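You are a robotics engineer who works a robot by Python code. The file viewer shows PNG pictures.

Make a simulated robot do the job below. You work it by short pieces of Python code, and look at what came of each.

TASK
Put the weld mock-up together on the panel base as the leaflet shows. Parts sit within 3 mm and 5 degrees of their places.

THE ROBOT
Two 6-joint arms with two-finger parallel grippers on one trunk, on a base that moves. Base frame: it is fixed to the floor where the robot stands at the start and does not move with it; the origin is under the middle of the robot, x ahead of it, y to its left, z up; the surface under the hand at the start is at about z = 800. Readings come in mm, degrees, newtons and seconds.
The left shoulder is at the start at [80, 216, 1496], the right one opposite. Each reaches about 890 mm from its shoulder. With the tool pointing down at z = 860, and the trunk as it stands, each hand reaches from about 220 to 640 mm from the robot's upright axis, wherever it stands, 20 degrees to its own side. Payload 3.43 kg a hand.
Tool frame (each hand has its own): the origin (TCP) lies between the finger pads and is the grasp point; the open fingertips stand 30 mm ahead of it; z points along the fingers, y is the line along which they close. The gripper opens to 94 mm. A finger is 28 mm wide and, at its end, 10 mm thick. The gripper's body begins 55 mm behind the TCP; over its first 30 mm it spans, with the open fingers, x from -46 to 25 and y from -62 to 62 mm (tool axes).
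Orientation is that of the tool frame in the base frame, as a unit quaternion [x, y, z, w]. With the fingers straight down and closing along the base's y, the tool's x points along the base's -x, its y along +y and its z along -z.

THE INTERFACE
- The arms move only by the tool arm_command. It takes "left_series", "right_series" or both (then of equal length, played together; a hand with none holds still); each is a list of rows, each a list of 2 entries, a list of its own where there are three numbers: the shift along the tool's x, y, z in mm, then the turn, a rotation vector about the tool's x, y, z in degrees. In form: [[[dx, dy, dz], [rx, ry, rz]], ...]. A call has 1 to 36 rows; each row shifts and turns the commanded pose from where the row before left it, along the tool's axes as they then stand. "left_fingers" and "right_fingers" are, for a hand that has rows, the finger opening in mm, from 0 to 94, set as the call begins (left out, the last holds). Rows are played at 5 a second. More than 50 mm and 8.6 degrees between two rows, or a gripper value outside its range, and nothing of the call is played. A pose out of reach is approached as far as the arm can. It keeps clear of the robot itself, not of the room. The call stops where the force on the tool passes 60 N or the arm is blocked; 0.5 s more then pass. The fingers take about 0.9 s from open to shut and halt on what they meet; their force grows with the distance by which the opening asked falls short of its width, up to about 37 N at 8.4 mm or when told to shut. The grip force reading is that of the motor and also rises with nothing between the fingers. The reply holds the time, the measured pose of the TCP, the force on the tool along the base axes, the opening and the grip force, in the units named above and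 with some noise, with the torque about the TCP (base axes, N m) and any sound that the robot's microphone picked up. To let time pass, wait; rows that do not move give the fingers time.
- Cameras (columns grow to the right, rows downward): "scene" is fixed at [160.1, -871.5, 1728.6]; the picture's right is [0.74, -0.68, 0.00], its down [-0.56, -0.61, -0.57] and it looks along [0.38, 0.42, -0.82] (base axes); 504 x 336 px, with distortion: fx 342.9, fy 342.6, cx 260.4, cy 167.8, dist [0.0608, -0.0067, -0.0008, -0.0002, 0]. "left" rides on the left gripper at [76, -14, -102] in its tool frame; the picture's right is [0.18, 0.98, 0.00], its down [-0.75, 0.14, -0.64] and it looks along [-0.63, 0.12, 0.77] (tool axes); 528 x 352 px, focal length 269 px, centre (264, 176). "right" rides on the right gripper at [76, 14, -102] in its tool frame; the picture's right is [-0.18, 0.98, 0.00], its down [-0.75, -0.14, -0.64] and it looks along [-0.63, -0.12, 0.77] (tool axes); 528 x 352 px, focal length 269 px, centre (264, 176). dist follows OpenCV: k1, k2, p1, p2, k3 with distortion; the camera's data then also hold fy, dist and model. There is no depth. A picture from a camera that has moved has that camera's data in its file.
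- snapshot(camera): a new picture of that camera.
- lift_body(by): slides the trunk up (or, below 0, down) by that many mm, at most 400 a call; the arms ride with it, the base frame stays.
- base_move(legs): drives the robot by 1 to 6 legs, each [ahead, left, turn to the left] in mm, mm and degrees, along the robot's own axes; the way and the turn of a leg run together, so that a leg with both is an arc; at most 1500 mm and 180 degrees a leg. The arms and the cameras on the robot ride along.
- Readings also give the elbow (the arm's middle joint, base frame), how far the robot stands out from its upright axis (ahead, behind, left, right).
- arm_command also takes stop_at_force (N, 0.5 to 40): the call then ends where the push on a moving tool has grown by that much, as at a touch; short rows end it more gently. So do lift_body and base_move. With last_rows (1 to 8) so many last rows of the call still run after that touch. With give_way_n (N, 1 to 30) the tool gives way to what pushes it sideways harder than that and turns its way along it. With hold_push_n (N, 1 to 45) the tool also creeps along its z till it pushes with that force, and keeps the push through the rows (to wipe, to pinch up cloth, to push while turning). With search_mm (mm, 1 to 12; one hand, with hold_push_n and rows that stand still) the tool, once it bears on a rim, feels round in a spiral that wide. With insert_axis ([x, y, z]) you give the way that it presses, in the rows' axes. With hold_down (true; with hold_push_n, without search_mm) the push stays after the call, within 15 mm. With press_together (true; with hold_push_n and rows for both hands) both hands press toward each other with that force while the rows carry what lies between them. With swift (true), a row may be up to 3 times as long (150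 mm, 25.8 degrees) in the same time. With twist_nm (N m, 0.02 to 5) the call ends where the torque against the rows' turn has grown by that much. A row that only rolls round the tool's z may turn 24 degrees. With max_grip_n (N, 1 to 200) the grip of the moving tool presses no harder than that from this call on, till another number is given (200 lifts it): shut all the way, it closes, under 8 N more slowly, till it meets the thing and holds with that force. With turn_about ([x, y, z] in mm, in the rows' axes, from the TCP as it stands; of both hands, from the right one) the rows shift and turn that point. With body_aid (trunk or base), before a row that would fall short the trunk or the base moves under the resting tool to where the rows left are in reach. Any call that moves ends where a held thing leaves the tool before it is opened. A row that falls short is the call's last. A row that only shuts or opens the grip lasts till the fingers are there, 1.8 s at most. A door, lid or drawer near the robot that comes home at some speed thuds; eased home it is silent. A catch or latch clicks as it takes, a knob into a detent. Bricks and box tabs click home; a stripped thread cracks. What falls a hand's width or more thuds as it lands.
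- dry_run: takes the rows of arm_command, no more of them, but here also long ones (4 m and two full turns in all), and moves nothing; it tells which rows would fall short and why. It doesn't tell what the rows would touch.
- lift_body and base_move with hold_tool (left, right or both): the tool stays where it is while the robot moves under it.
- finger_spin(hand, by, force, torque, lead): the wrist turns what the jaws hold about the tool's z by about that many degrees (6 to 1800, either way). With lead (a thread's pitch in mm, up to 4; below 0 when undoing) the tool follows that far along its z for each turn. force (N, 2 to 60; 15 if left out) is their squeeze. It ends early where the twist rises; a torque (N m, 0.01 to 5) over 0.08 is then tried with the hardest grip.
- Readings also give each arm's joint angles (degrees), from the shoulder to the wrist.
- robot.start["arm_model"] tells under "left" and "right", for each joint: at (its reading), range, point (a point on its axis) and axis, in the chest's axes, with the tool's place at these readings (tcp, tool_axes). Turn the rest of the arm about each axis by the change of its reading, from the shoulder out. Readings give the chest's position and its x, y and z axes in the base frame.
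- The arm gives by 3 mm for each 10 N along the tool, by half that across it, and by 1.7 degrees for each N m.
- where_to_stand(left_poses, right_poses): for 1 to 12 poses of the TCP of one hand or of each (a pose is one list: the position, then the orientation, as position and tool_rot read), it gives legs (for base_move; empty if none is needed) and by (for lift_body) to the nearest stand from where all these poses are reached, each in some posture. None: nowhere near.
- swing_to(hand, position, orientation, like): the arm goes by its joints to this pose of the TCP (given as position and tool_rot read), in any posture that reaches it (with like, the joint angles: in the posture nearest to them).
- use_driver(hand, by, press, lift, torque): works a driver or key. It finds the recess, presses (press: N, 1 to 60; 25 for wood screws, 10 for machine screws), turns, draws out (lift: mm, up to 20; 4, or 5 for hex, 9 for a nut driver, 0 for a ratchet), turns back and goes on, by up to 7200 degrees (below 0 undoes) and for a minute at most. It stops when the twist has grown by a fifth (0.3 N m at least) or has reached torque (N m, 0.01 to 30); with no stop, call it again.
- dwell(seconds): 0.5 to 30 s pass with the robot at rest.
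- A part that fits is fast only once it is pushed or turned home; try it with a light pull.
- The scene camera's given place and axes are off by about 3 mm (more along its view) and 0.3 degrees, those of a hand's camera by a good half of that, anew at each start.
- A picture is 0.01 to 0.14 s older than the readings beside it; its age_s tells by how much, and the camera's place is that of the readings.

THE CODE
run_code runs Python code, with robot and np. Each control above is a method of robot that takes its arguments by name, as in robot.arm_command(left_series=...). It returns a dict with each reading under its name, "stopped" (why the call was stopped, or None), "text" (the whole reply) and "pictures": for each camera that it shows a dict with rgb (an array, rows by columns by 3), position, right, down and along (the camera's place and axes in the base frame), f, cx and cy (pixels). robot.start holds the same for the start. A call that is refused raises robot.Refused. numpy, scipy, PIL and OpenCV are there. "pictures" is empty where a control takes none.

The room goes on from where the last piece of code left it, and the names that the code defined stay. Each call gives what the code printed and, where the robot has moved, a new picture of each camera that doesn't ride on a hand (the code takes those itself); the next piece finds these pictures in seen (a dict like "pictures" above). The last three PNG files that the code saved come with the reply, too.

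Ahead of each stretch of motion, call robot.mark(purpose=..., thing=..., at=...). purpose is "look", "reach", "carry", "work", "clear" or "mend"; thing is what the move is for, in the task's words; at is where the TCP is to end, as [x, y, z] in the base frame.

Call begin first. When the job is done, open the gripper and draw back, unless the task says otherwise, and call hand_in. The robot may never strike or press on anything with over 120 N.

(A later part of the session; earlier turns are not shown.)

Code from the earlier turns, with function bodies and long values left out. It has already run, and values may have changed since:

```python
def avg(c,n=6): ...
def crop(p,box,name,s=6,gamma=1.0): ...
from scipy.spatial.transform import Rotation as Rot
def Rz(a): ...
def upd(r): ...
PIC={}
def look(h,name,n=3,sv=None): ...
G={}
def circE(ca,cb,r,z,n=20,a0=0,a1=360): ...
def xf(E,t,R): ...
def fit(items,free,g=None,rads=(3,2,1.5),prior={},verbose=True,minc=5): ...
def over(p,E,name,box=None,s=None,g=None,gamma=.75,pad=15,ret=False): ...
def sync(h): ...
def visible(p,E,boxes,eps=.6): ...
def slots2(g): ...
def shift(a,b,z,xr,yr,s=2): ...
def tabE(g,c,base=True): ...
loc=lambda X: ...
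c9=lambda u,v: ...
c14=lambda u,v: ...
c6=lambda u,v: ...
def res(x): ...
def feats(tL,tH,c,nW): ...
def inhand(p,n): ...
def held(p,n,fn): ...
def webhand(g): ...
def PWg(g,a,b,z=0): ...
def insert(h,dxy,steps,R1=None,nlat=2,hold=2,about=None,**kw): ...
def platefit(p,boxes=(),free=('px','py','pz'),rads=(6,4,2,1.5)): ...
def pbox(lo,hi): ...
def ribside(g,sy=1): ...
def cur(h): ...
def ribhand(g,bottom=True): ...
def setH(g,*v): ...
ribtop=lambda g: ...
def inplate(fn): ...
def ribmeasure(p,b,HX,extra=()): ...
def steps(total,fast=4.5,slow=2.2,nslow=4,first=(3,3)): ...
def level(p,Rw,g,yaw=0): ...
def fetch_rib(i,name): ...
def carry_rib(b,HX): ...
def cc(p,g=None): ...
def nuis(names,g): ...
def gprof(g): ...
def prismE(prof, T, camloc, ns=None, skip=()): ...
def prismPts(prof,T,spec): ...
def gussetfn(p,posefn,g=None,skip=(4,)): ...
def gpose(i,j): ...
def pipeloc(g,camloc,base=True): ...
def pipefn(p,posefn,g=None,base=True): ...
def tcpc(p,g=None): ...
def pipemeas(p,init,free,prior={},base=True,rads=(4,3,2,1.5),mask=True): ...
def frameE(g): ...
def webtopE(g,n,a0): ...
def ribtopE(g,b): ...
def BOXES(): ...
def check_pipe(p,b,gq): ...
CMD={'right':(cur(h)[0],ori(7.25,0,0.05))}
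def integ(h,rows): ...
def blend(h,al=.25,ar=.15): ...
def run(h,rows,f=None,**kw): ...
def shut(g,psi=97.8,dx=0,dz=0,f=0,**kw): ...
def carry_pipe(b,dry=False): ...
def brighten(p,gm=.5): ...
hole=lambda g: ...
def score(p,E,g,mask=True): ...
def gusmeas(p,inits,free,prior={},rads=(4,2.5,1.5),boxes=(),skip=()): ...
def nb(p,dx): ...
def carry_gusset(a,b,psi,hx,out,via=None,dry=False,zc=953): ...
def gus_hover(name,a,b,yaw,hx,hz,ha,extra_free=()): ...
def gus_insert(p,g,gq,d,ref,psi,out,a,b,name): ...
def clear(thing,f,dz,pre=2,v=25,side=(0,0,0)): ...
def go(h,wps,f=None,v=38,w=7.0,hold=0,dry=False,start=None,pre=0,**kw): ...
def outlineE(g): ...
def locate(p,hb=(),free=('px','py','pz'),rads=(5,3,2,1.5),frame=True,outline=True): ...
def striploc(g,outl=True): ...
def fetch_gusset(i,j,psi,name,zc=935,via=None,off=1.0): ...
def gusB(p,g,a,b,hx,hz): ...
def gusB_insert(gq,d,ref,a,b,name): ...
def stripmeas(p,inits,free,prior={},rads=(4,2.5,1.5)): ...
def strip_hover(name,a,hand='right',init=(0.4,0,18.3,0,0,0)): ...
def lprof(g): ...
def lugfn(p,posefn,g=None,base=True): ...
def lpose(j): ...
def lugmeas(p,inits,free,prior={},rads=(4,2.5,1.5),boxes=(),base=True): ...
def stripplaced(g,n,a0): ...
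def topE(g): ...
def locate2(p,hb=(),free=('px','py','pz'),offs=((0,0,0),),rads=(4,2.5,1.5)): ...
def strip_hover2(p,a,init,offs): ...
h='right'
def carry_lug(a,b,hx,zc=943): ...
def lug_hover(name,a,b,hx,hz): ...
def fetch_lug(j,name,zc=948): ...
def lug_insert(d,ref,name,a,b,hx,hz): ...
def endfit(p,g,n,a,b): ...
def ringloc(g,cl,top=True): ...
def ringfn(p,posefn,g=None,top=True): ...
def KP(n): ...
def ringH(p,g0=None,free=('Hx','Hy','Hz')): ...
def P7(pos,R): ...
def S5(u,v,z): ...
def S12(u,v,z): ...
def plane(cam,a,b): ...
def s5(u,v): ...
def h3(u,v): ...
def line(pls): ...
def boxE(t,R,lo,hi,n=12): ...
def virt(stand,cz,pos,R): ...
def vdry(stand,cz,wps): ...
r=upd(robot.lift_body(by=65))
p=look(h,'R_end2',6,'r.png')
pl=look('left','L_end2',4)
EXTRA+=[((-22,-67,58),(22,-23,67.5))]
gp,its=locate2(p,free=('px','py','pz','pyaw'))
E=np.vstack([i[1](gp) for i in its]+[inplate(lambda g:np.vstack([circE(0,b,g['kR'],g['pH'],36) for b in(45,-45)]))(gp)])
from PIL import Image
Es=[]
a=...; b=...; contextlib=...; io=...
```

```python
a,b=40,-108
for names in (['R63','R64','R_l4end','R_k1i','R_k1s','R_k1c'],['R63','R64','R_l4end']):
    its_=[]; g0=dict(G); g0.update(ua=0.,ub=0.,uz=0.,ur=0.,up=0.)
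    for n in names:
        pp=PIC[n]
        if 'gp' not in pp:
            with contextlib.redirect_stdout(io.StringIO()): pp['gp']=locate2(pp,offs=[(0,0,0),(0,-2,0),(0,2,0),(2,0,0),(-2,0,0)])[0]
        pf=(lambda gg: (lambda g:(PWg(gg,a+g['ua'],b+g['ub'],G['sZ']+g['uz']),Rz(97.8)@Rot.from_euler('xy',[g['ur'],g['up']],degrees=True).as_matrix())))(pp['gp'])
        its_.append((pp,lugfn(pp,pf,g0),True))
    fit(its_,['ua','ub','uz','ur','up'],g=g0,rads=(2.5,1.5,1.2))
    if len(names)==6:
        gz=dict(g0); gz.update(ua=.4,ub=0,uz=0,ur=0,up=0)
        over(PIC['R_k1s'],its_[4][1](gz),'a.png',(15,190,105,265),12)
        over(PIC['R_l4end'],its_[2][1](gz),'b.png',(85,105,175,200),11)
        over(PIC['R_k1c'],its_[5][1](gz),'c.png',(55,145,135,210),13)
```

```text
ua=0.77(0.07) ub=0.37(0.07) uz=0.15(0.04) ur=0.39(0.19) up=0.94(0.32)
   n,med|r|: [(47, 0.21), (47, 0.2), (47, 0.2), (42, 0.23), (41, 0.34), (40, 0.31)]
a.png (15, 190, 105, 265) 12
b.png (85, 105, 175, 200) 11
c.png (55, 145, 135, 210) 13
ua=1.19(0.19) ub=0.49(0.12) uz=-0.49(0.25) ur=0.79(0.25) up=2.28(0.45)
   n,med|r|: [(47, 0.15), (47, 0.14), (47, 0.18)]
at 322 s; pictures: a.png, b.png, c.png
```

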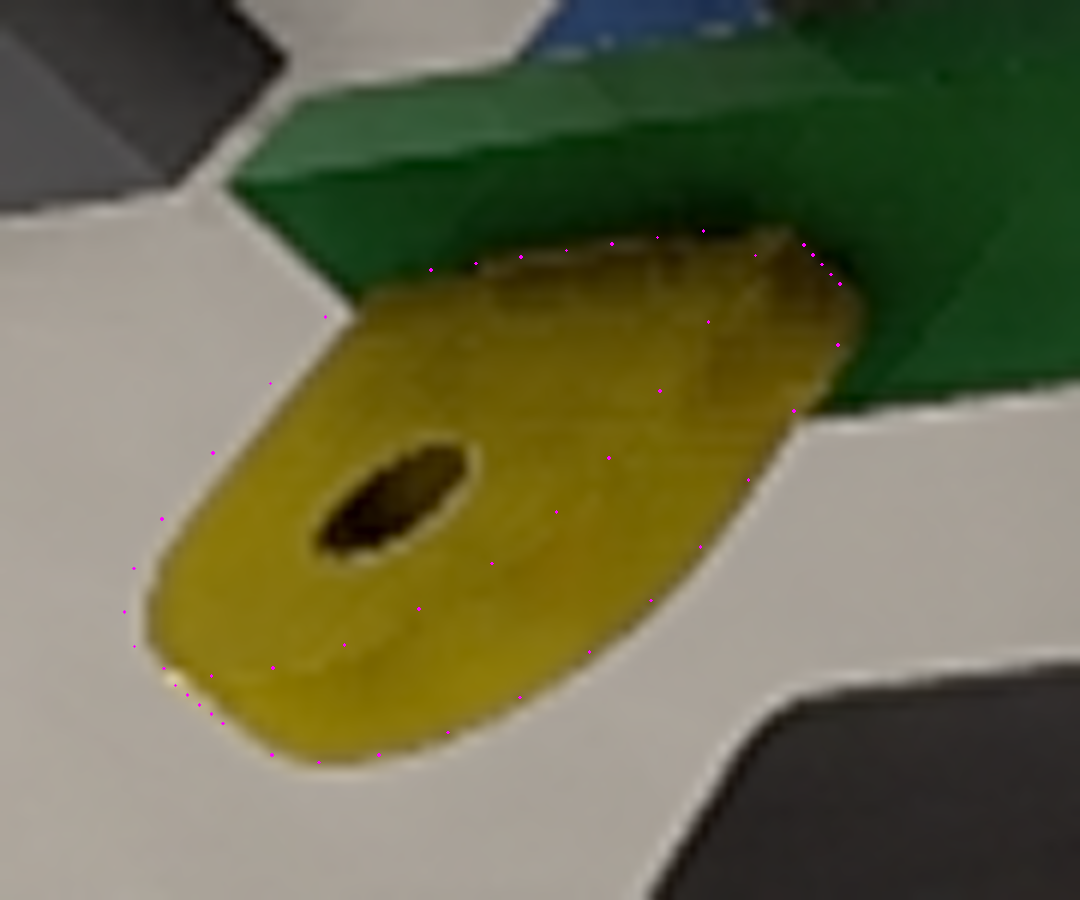

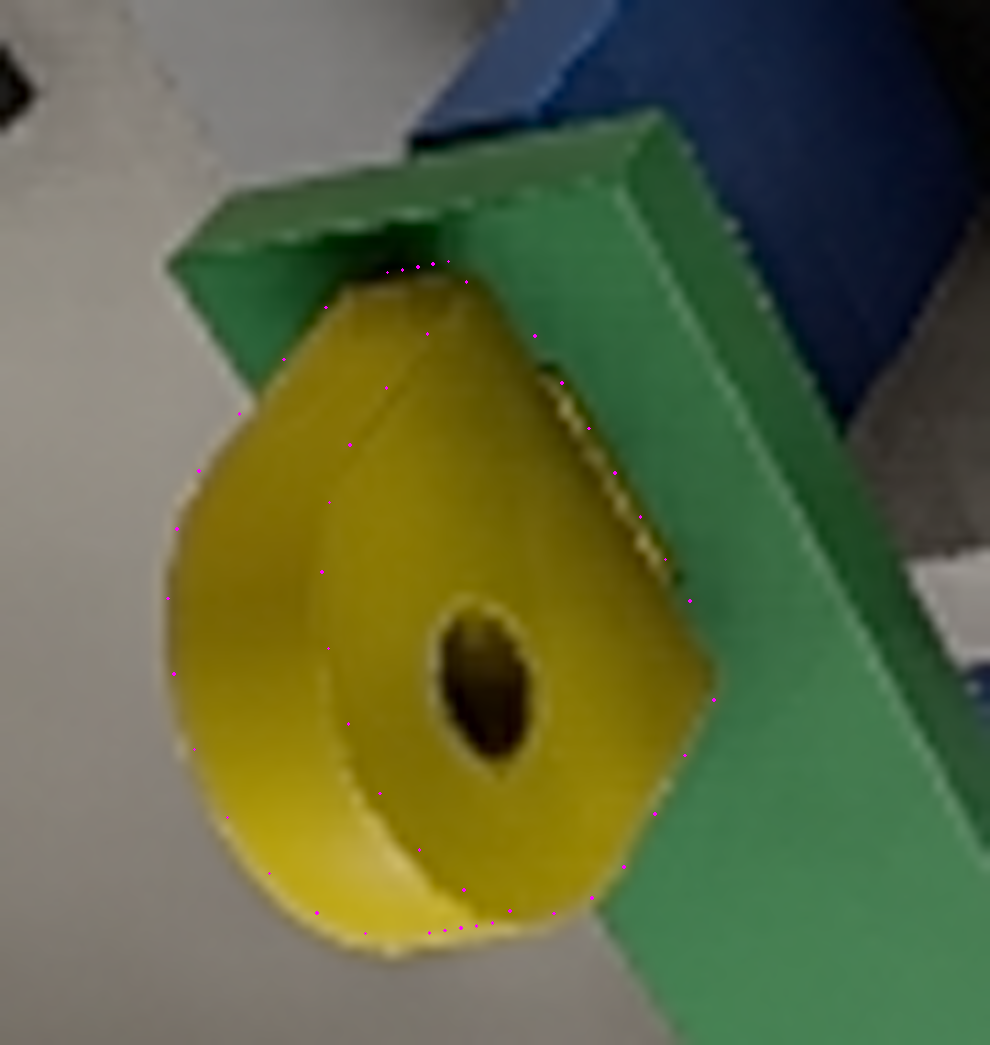

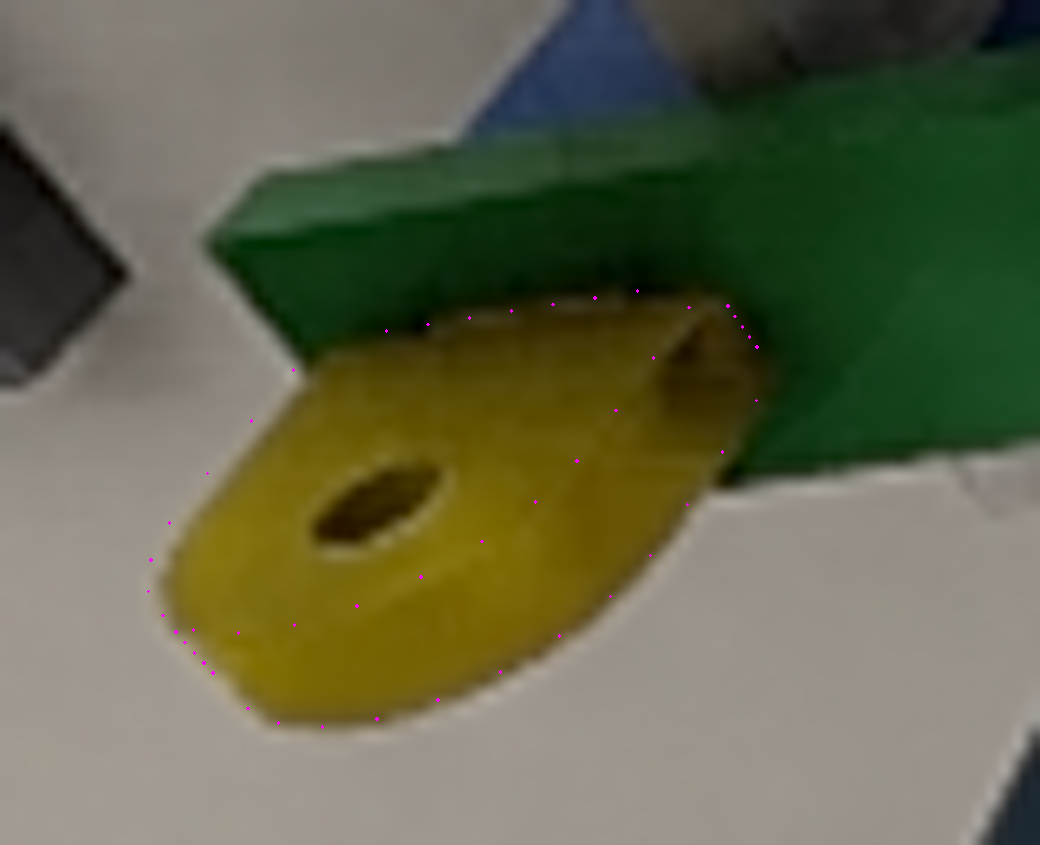

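Request:
hand_in()

```text
Handed in.
```

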